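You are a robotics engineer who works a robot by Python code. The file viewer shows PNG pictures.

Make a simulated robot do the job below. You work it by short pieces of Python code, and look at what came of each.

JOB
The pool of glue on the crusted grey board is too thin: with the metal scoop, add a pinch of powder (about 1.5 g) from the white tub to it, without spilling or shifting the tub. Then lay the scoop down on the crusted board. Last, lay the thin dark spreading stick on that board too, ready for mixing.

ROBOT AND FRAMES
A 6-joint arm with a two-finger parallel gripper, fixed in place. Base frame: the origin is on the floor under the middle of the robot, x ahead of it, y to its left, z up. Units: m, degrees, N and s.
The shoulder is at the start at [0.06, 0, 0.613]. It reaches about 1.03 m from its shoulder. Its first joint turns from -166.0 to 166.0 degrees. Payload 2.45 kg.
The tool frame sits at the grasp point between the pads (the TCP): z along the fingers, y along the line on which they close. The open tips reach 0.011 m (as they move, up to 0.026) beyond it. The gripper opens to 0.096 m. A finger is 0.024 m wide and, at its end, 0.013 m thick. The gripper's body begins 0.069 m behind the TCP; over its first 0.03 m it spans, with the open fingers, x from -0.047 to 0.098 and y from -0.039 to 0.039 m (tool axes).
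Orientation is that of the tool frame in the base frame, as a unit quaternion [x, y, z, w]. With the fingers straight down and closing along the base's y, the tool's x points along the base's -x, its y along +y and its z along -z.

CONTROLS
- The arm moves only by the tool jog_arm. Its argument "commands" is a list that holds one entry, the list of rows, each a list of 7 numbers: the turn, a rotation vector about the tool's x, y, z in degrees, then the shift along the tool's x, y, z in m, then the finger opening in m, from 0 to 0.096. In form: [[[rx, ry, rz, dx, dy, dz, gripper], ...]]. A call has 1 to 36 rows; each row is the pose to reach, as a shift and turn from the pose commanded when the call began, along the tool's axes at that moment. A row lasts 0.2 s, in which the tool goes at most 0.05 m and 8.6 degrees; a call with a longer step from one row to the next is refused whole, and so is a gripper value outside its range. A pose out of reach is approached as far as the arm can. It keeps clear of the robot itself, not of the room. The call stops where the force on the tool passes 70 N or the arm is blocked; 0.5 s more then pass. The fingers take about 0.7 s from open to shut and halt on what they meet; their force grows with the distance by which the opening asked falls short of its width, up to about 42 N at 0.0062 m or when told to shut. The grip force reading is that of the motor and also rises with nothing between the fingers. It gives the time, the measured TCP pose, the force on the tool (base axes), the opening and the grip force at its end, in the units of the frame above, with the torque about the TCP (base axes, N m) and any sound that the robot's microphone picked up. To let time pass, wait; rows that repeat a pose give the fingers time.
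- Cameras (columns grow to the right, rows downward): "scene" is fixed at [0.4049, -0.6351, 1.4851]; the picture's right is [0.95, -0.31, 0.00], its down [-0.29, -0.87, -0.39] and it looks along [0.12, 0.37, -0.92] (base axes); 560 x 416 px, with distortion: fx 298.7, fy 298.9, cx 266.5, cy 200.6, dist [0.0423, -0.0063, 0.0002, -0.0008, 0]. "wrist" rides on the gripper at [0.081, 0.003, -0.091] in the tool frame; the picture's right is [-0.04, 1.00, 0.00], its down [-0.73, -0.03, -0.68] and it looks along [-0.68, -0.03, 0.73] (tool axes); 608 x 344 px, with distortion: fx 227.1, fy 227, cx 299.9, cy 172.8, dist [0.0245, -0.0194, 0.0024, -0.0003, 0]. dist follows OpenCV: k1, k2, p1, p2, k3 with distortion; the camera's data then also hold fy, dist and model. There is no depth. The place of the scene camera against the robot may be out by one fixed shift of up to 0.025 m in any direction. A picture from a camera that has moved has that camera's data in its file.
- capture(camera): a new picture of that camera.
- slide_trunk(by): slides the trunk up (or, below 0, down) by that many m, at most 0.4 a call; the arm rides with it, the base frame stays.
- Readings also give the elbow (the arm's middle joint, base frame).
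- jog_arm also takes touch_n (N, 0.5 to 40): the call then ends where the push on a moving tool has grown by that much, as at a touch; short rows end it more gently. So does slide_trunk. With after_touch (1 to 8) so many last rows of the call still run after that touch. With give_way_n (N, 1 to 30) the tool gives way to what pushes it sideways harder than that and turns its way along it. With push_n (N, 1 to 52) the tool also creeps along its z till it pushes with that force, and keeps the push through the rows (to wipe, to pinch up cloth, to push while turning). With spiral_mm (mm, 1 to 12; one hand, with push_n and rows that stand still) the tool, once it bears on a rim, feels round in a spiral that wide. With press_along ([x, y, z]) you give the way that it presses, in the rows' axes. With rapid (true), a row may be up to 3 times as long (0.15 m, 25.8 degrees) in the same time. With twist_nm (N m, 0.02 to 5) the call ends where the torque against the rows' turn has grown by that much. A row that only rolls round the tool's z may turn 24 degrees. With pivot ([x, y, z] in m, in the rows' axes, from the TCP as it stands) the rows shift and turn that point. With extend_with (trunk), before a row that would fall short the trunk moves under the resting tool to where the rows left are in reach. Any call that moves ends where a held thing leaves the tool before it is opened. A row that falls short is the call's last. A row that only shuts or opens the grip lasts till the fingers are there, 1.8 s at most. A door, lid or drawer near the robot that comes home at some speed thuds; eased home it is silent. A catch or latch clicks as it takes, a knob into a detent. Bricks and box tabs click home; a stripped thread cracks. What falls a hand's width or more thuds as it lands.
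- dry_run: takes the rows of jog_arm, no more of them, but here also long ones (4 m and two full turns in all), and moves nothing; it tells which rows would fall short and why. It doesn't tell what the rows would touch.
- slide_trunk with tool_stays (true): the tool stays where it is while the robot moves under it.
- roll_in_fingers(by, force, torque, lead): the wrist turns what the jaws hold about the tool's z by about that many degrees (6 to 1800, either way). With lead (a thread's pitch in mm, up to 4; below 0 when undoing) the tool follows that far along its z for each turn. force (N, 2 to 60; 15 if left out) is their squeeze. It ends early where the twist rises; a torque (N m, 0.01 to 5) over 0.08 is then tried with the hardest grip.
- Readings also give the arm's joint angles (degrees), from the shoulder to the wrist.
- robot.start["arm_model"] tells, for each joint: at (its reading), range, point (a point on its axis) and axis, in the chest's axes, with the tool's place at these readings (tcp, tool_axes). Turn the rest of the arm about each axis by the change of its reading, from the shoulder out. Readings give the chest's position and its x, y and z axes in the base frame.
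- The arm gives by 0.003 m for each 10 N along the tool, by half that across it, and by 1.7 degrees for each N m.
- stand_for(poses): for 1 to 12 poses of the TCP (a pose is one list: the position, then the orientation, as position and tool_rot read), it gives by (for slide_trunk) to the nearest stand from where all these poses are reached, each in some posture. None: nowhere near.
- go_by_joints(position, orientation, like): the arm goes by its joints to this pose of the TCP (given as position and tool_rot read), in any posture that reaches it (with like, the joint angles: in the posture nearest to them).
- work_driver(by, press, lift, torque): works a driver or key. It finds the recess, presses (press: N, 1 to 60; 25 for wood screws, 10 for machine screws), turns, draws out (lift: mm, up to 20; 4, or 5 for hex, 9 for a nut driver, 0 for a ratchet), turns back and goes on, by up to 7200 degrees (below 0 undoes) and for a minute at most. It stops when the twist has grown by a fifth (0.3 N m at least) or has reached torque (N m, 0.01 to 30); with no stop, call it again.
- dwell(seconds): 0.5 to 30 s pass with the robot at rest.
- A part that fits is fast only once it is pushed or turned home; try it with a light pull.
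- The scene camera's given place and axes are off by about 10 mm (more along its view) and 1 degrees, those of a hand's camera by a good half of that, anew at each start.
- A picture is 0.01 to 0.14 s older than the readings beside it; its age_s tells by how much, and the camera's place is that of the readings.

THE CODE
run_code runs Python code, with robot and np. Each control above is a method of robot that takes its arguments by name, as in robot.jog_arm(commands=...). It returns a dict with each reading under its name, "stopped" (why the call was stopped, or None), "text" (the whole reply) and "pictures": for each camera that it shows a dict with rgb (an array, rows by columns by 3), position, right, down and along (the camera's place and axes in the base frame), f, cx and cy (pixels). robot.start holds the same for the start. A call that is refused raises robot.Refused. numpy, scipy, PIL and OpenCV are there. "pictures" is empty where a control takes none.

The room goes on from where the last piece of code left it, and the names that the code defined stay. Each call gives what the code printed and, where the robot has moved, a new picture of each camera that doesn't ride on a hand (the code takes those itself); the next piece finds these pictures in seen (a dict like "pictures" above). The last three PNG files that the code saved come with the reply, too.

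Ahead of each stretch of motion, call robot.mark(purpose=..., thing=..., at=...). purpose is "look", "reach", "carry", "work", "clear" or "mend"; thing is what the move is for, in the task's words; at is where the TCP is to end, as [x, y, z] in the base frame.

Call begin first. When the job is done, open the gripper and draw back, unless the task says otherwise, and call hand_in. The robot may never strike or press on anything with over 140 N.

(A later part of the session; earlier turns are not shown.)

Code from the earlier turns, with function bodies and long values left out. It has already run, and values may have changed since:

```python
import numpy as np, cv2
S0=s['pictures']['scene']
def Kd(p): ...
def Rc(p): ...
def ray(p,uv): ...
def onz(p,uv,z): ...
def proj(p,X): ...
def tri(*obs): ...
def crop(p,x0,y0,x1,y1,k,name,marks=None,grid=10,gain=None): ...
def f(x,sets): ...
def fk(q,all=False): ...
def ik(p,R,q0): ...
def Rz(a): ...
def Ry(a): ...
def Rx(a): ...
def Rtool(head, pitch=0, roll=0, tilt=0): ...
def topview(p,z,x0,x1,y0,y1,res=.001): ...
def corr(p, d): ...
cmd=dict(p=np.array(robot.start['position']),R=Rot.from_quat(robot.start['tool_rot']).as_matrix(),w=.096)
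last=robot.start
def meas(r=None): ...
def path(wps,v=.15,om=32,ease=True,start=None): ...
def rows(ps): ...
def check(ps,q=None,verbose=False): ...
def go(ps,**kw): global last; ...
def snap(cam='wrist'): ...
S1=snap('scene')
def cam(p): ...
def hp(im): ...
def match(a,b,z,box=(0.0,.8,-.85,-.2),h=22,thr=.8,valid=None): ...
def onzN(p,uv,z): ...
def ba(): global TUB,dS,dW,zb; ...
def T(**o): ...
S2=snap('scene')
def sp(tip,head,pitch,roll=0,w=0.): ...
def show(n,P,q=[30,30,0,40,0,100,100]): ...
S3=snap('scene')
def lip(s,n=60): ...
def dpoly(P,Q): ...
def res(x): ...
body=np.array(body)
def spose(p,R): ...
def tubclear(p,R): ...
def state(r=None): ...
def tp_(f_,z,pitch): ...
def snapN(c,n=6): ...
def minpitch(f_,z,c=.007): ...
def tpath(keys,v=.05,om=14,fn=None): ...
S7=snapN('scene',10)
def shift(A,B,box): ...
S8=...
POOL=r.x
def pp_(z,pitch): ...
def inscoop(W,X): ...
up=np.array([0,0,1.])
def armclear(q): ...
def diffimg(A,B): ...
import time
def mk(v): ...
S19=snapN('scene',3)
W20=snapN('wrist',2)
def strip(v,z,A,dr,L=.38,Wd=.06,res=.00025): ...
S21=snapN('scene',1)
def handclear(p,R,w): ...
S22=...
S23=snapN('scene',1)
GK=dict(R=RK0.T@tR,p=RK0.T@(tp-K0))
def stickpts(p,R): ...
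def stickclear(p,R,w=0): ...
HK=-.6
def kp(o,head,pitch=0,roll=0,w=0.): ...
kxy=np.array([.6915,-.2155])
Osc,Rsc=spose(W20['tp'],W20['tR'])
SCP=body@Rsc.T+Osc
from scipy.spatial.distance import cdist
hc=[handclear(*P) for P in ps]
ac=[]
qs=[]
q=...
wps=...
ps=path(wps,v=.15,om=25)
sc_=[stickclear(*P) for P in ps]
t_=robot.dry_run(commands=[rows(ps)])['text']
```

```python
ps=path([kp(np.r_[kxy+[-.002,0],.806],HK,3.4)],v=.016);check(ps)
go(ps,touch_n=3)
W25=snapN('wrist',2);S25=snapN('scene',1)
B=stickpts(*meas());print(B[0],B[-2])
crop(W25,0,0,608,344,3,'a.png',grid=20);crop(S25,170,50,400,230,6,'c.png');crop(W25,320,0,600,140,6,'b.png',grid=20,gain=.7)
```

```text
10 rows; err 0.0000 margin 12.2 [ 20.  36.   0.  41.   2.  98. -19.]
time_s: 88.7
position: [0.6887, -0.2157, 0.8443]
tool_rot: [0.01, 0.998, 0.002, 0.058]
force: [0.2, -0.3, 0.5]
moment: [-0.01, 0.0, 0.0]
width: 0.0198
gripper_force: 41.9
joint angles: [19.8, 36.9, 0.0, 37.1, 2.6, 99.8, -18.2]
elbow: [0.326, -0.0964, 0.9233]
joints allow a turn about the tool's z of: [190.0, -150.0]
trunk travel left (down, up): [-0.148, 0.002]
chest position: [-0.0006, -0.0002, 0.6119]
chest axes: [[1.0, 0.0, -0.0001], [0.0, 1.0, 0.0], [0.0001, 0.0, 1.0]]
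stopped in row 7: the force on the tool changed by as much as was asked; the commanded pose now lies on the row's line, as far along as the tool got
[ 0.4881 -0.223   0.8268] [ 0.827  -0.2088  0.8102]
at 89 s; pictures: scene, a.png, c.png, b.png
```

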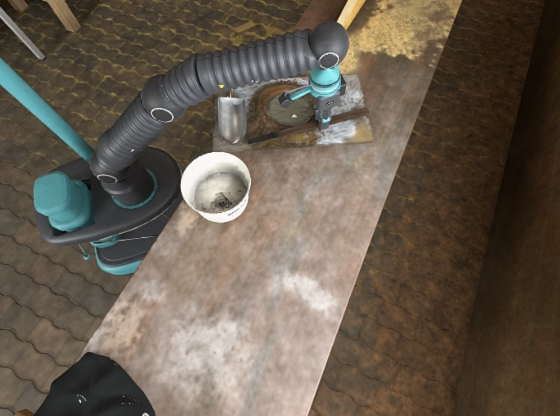

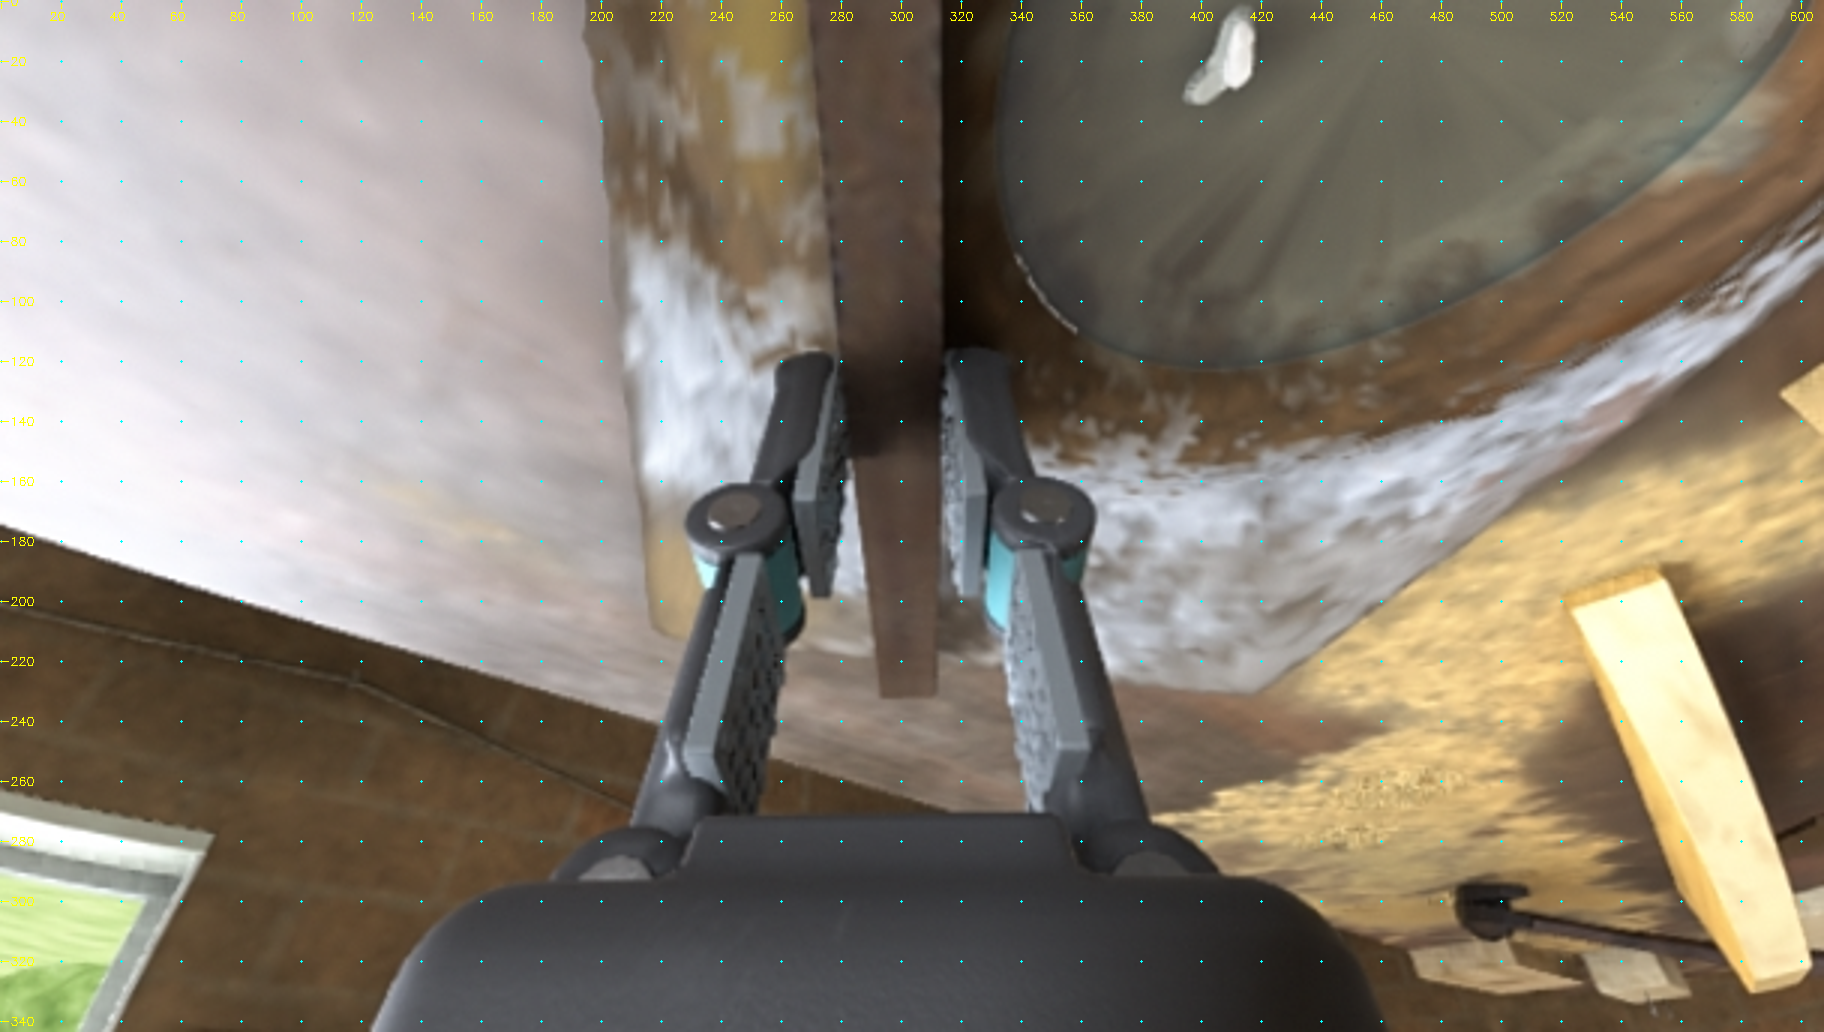

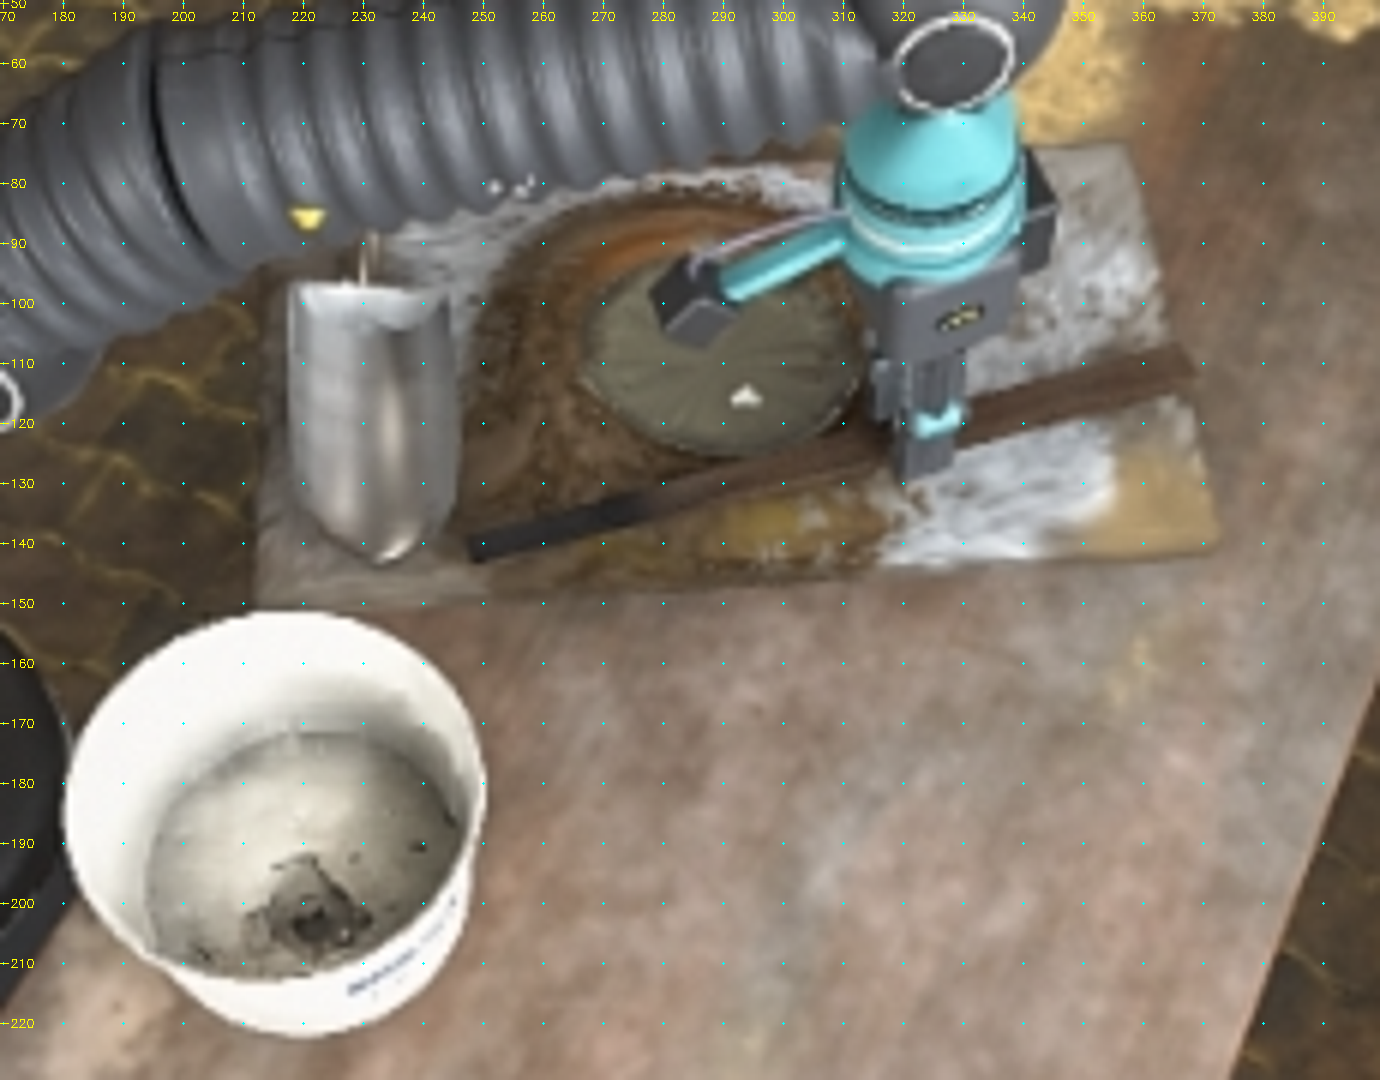

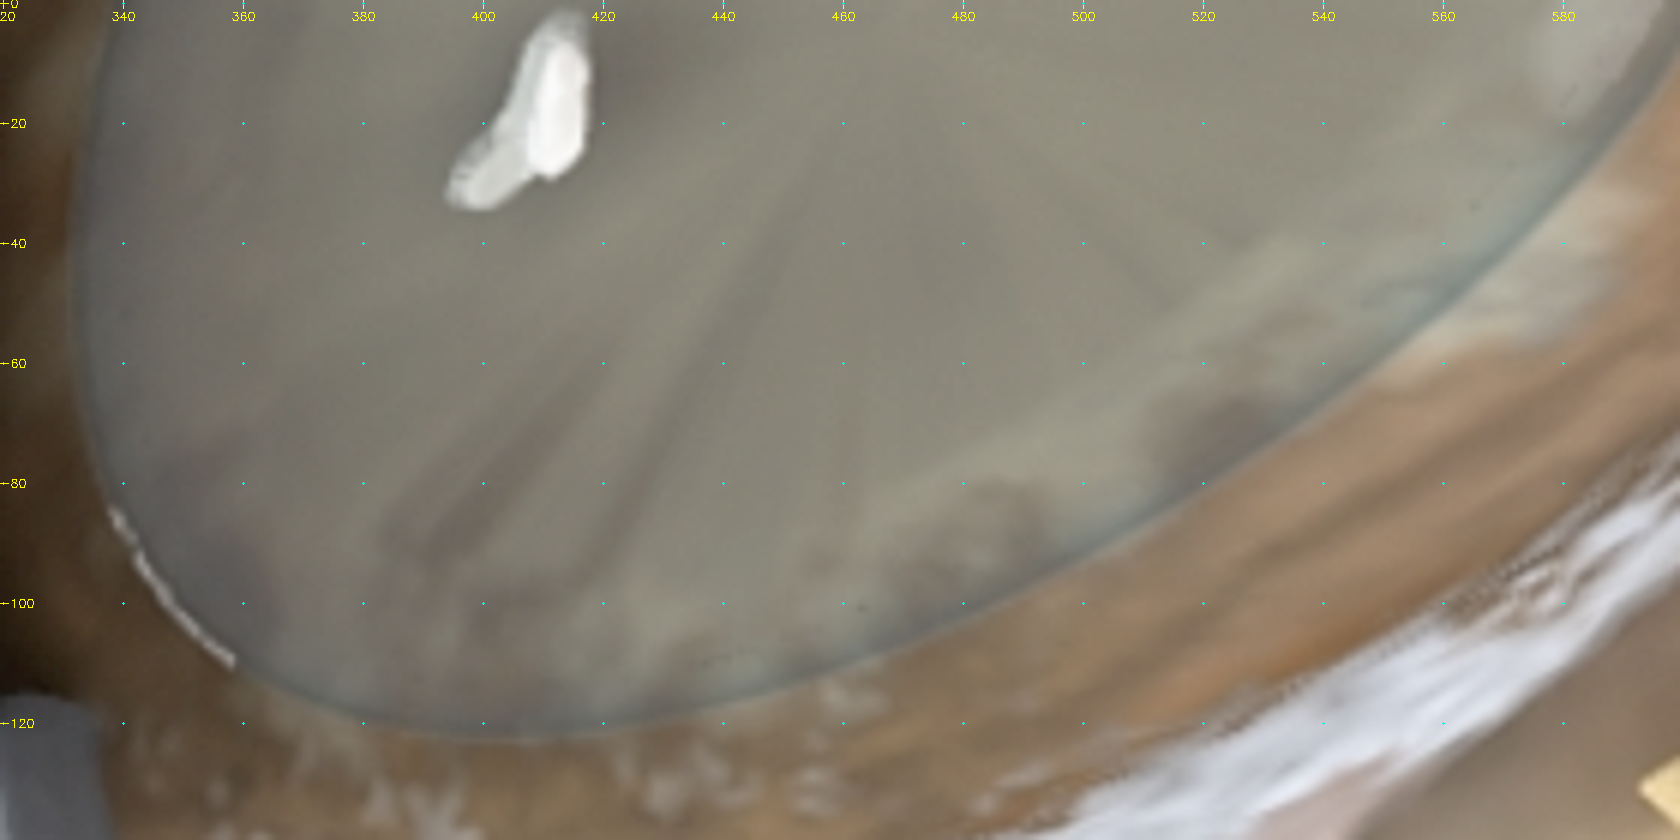

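```python
p_,R_=cmd['p'].copy(),cmd['R'].copy();pe=np.array([.53,-.15,.97])
st=(p_+up*.001,R_,.042)
ps=[st]+path([(p_+np.array([-.018,0,.035]),Rtool(-1,tilt=11),.05),(pe,Rtool(-1,tilt=14),.096)],v=.14,start=st);check(ps)
t_=robot.dry_run(commands=[rows(ps)])['text'];print(t_,min(handclear(*P) for P in ps))
if 'every row' in t_:
    robot.mark(purpose='clear',thing='thin dark spreading stick',at=[float(a) for a in pe])
    go(ps)
    W26=snapN('wrist',4);S26=snapN('scene',3)
    crop(W26,0,0,608,344,3,'a.png',grid=20);crop(S26,170,50,400,230,6,'c.png');crop(diffimg(S0,S26),100,0,480,416,3,'b.png',grid=20)
    for n,box,z in (('tub',(192,208,246,219),.82),('label',(226,194,250,216),.85),('board',(345,125,380,150),.803)):
        d,mv=shift(S0,S26,box);c=np.array([box[0]+box[2],box[1]+box[3]])/2;print(n,d,mv,onz(cam(S0),c+d,z)-onz(cam(S0),c,z))
```

```text
12 rows; err 0.0000 margin 15.3 [ 20.   7.   0.  64.   4.  96. -18.]
every row is in reach 0.11577523142733491
time_s: 91.3
position: [0.5305, -0.1505, 0.9743]
tool_rot: [0.009, 0.993, -0.003, 0.119]
force: [-0.7, 0.4, -0.4]
moment: [-0.03, -0.01, -0.02]
width: 0.0942
gripper_force: 0.0
joint angles: [19.7, 7.9, 0.0, 62.1, 4.3, 97.0, -17.7]
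elbow: [0.1517, -0.0356, 1.0198]
joints allow a turn about the tool's z of: [190.0, -150.0]
trunk travel left (down, up): [-0.148, 0.002]
chest position: [-0.0006, -0.0001, 0.6119]
chest axes: [[1.0, 0.0, 0.0], [0.0, 1.0, -0.0002], [0.0, 0.0002, 1.0]]
err [ 0.0005 -0.0005  0.0043] [-0.2126  0.3345 -0.0654]
tub [-0.1795  2.0876] 0.9698257446289062 [-0.0018 -0.0049  0.    ]
label [-0.0016  1.968 ] 0.9415904879570007 [-0.0014 -0.0046  0.    ]
board [0.0115 0.0549] 0.9956119656562805 [-0.     -0.0002  0.    ]
at 91 s; pictures: scene, a.png, c.png, b.png
```

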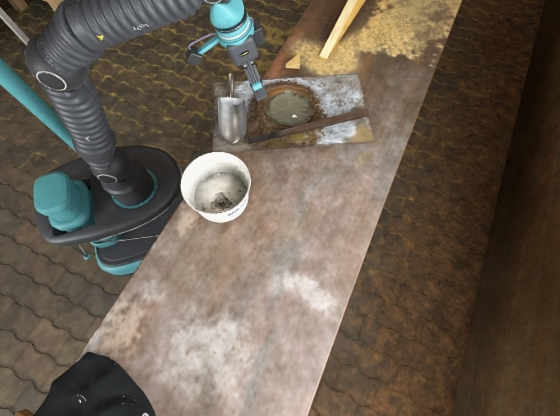

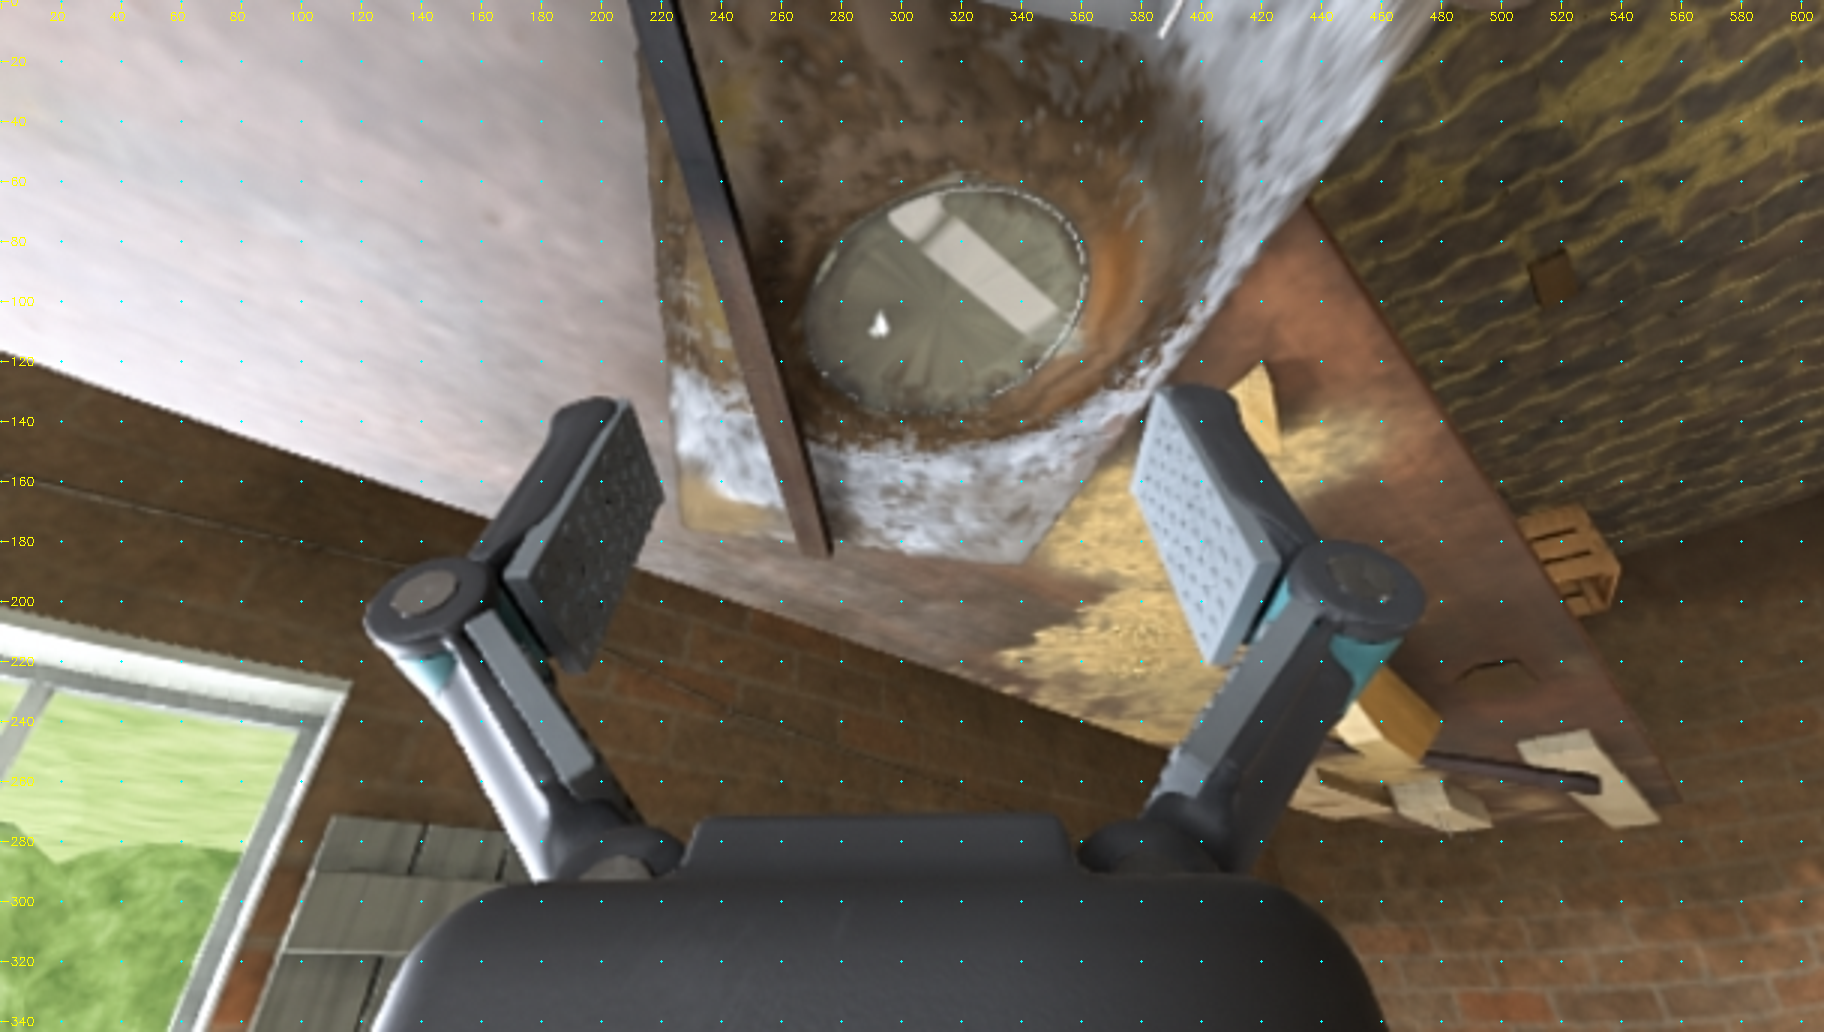

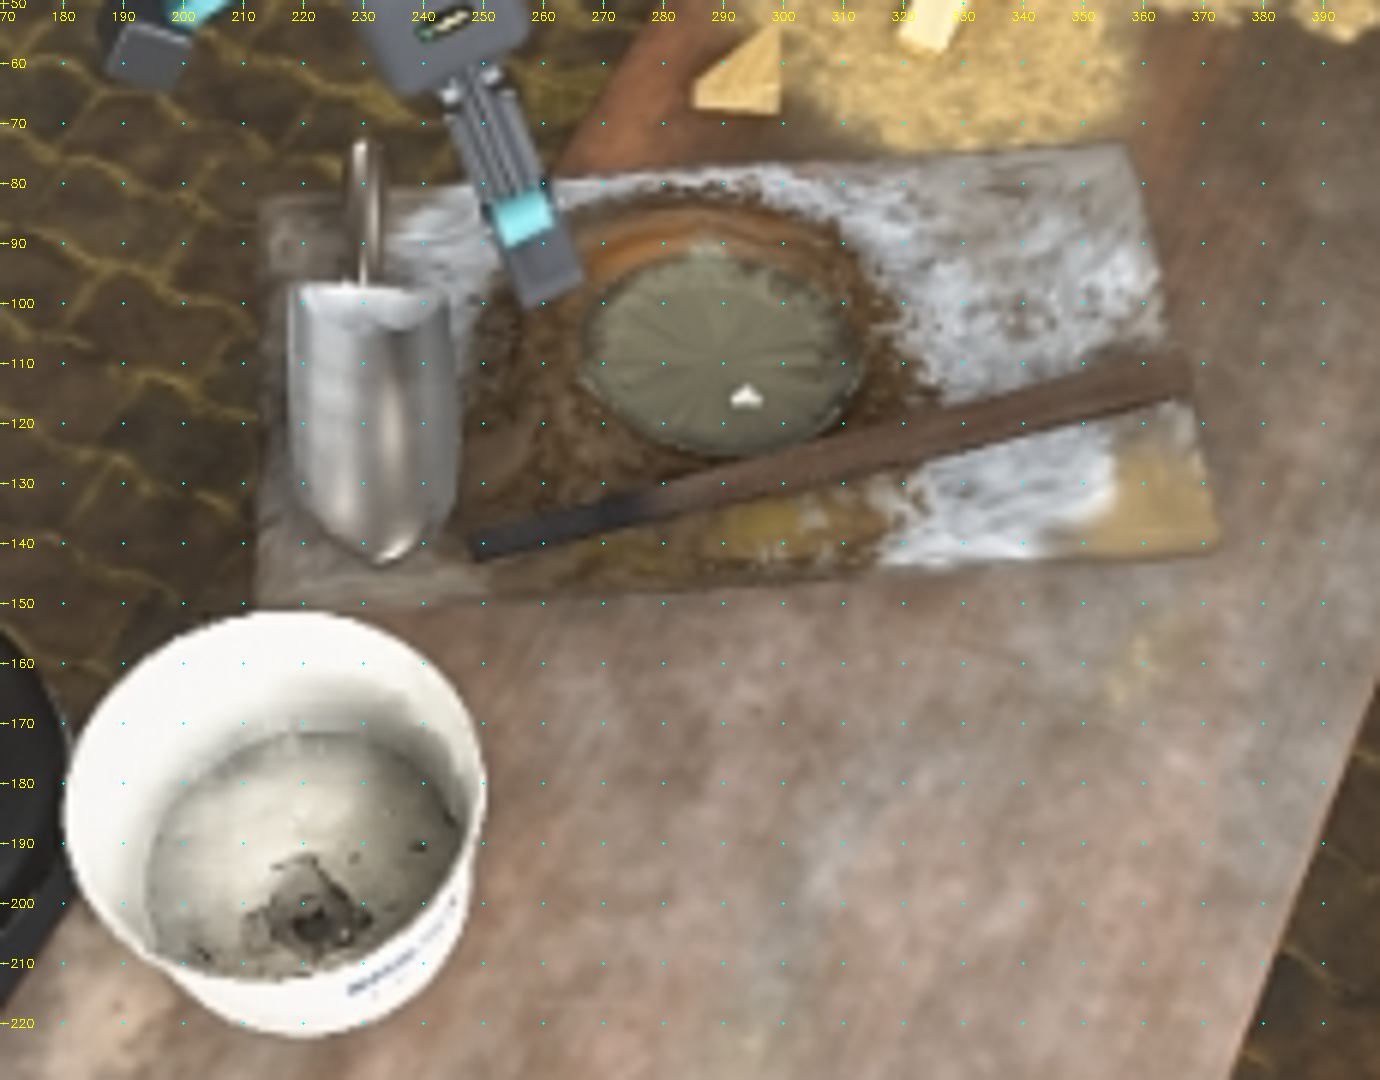

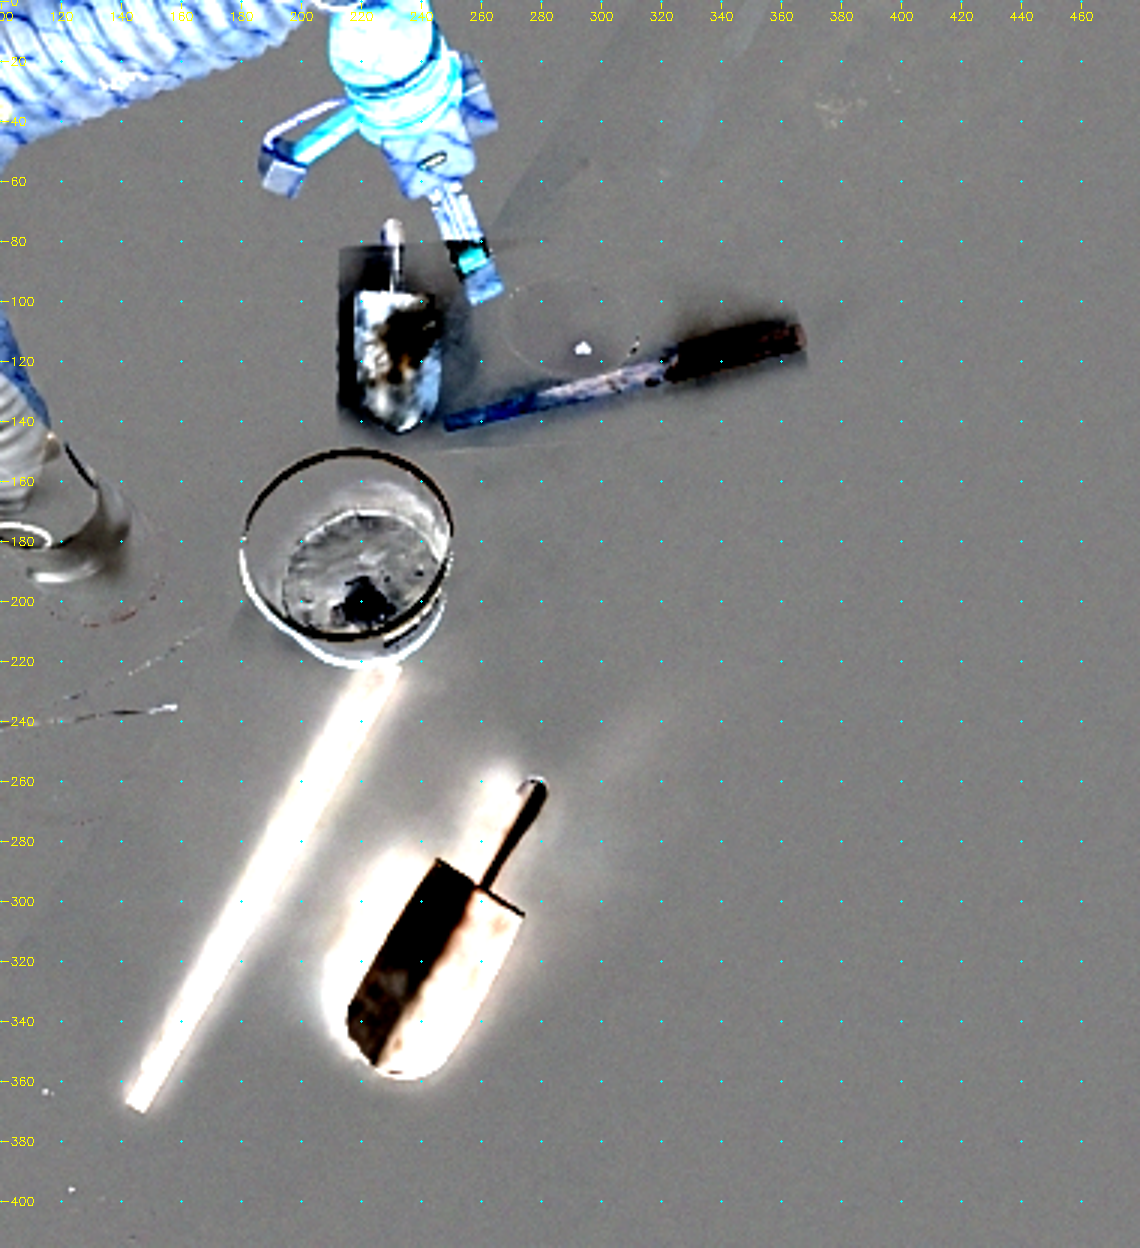

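```python
from scipy.ndimage import map_coordinates
def prof(S):
    a=np.radians(np.arange(-10,200,3));rr=np.arange(.053,.073,.0005);A_,R_=np.meshgrid(a,rr,indexing='ij')
    uv=proj(cam(S0),np.c_[POOL[0]+(R_*np.cos(A_)).ravel(),POOL[1]+(R_*np.sin(A_)).ravel(),np.full(A_.size,.81)])
    g=np.log(S['rgb'][...,1].astype(float)+1);return map_coordinates(g,[uv[:,1],uv[:,0]],order=3).reshape(A_.shape)
ref=prof(S2);g=np.gradient(ref,axis=1)/.5
for n,S in (('S0',S0),('S1',S1),('S3',S3),('S7',S7),('S8',S8),('S19',S19),('S21',S21),('S22',S22),('S23',S23),('S26',S26)):
    d=prof(S)-ref;X=np.c_[np.ones(d.shape[1]),np.arange(d.shape[1])];Pm=np.eye(len(X))-X@np.linalg.pinv(X);dd=d@Pm;gg=g@Pm
    print(n,'edge shift mm %.3f'%(-(dd*gg).sum()/(gg*gg).sum()))
time.sleep(2);S27=snapN('scene',2)
print(shift(S26,S27,(246,128,280,146)),shift(S26,S27,(335,104,372,124)),shift(S21,S27,(216,95,246,144)))
```

```text
S0 edge shift mm -0.003
S1 edge shift mm 0.012
S3 edge shift mm -0.005
S7 edge shift mm 0.006
S8 edge shift mm 0.027
S19 edge shift mm -0.062
S21 edge shift mm -0.087
S22 edge shift mm -0.075
S23 edge shift mm -0.078
S26 edge shift mm -0.084
(array([0.0738, 0.0467], dtype=float32), 0.9983710050582886) (array([-0.0036, -0.0164], dtype=float32), 0.9998031854629517) (array([-0.0043, -0.0006], dtype=float32), 0.9907787442207336)
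at 91 s; pictures: none, as the robot has not moved
```

Request:
hand_in()

```text
Handed in.
```

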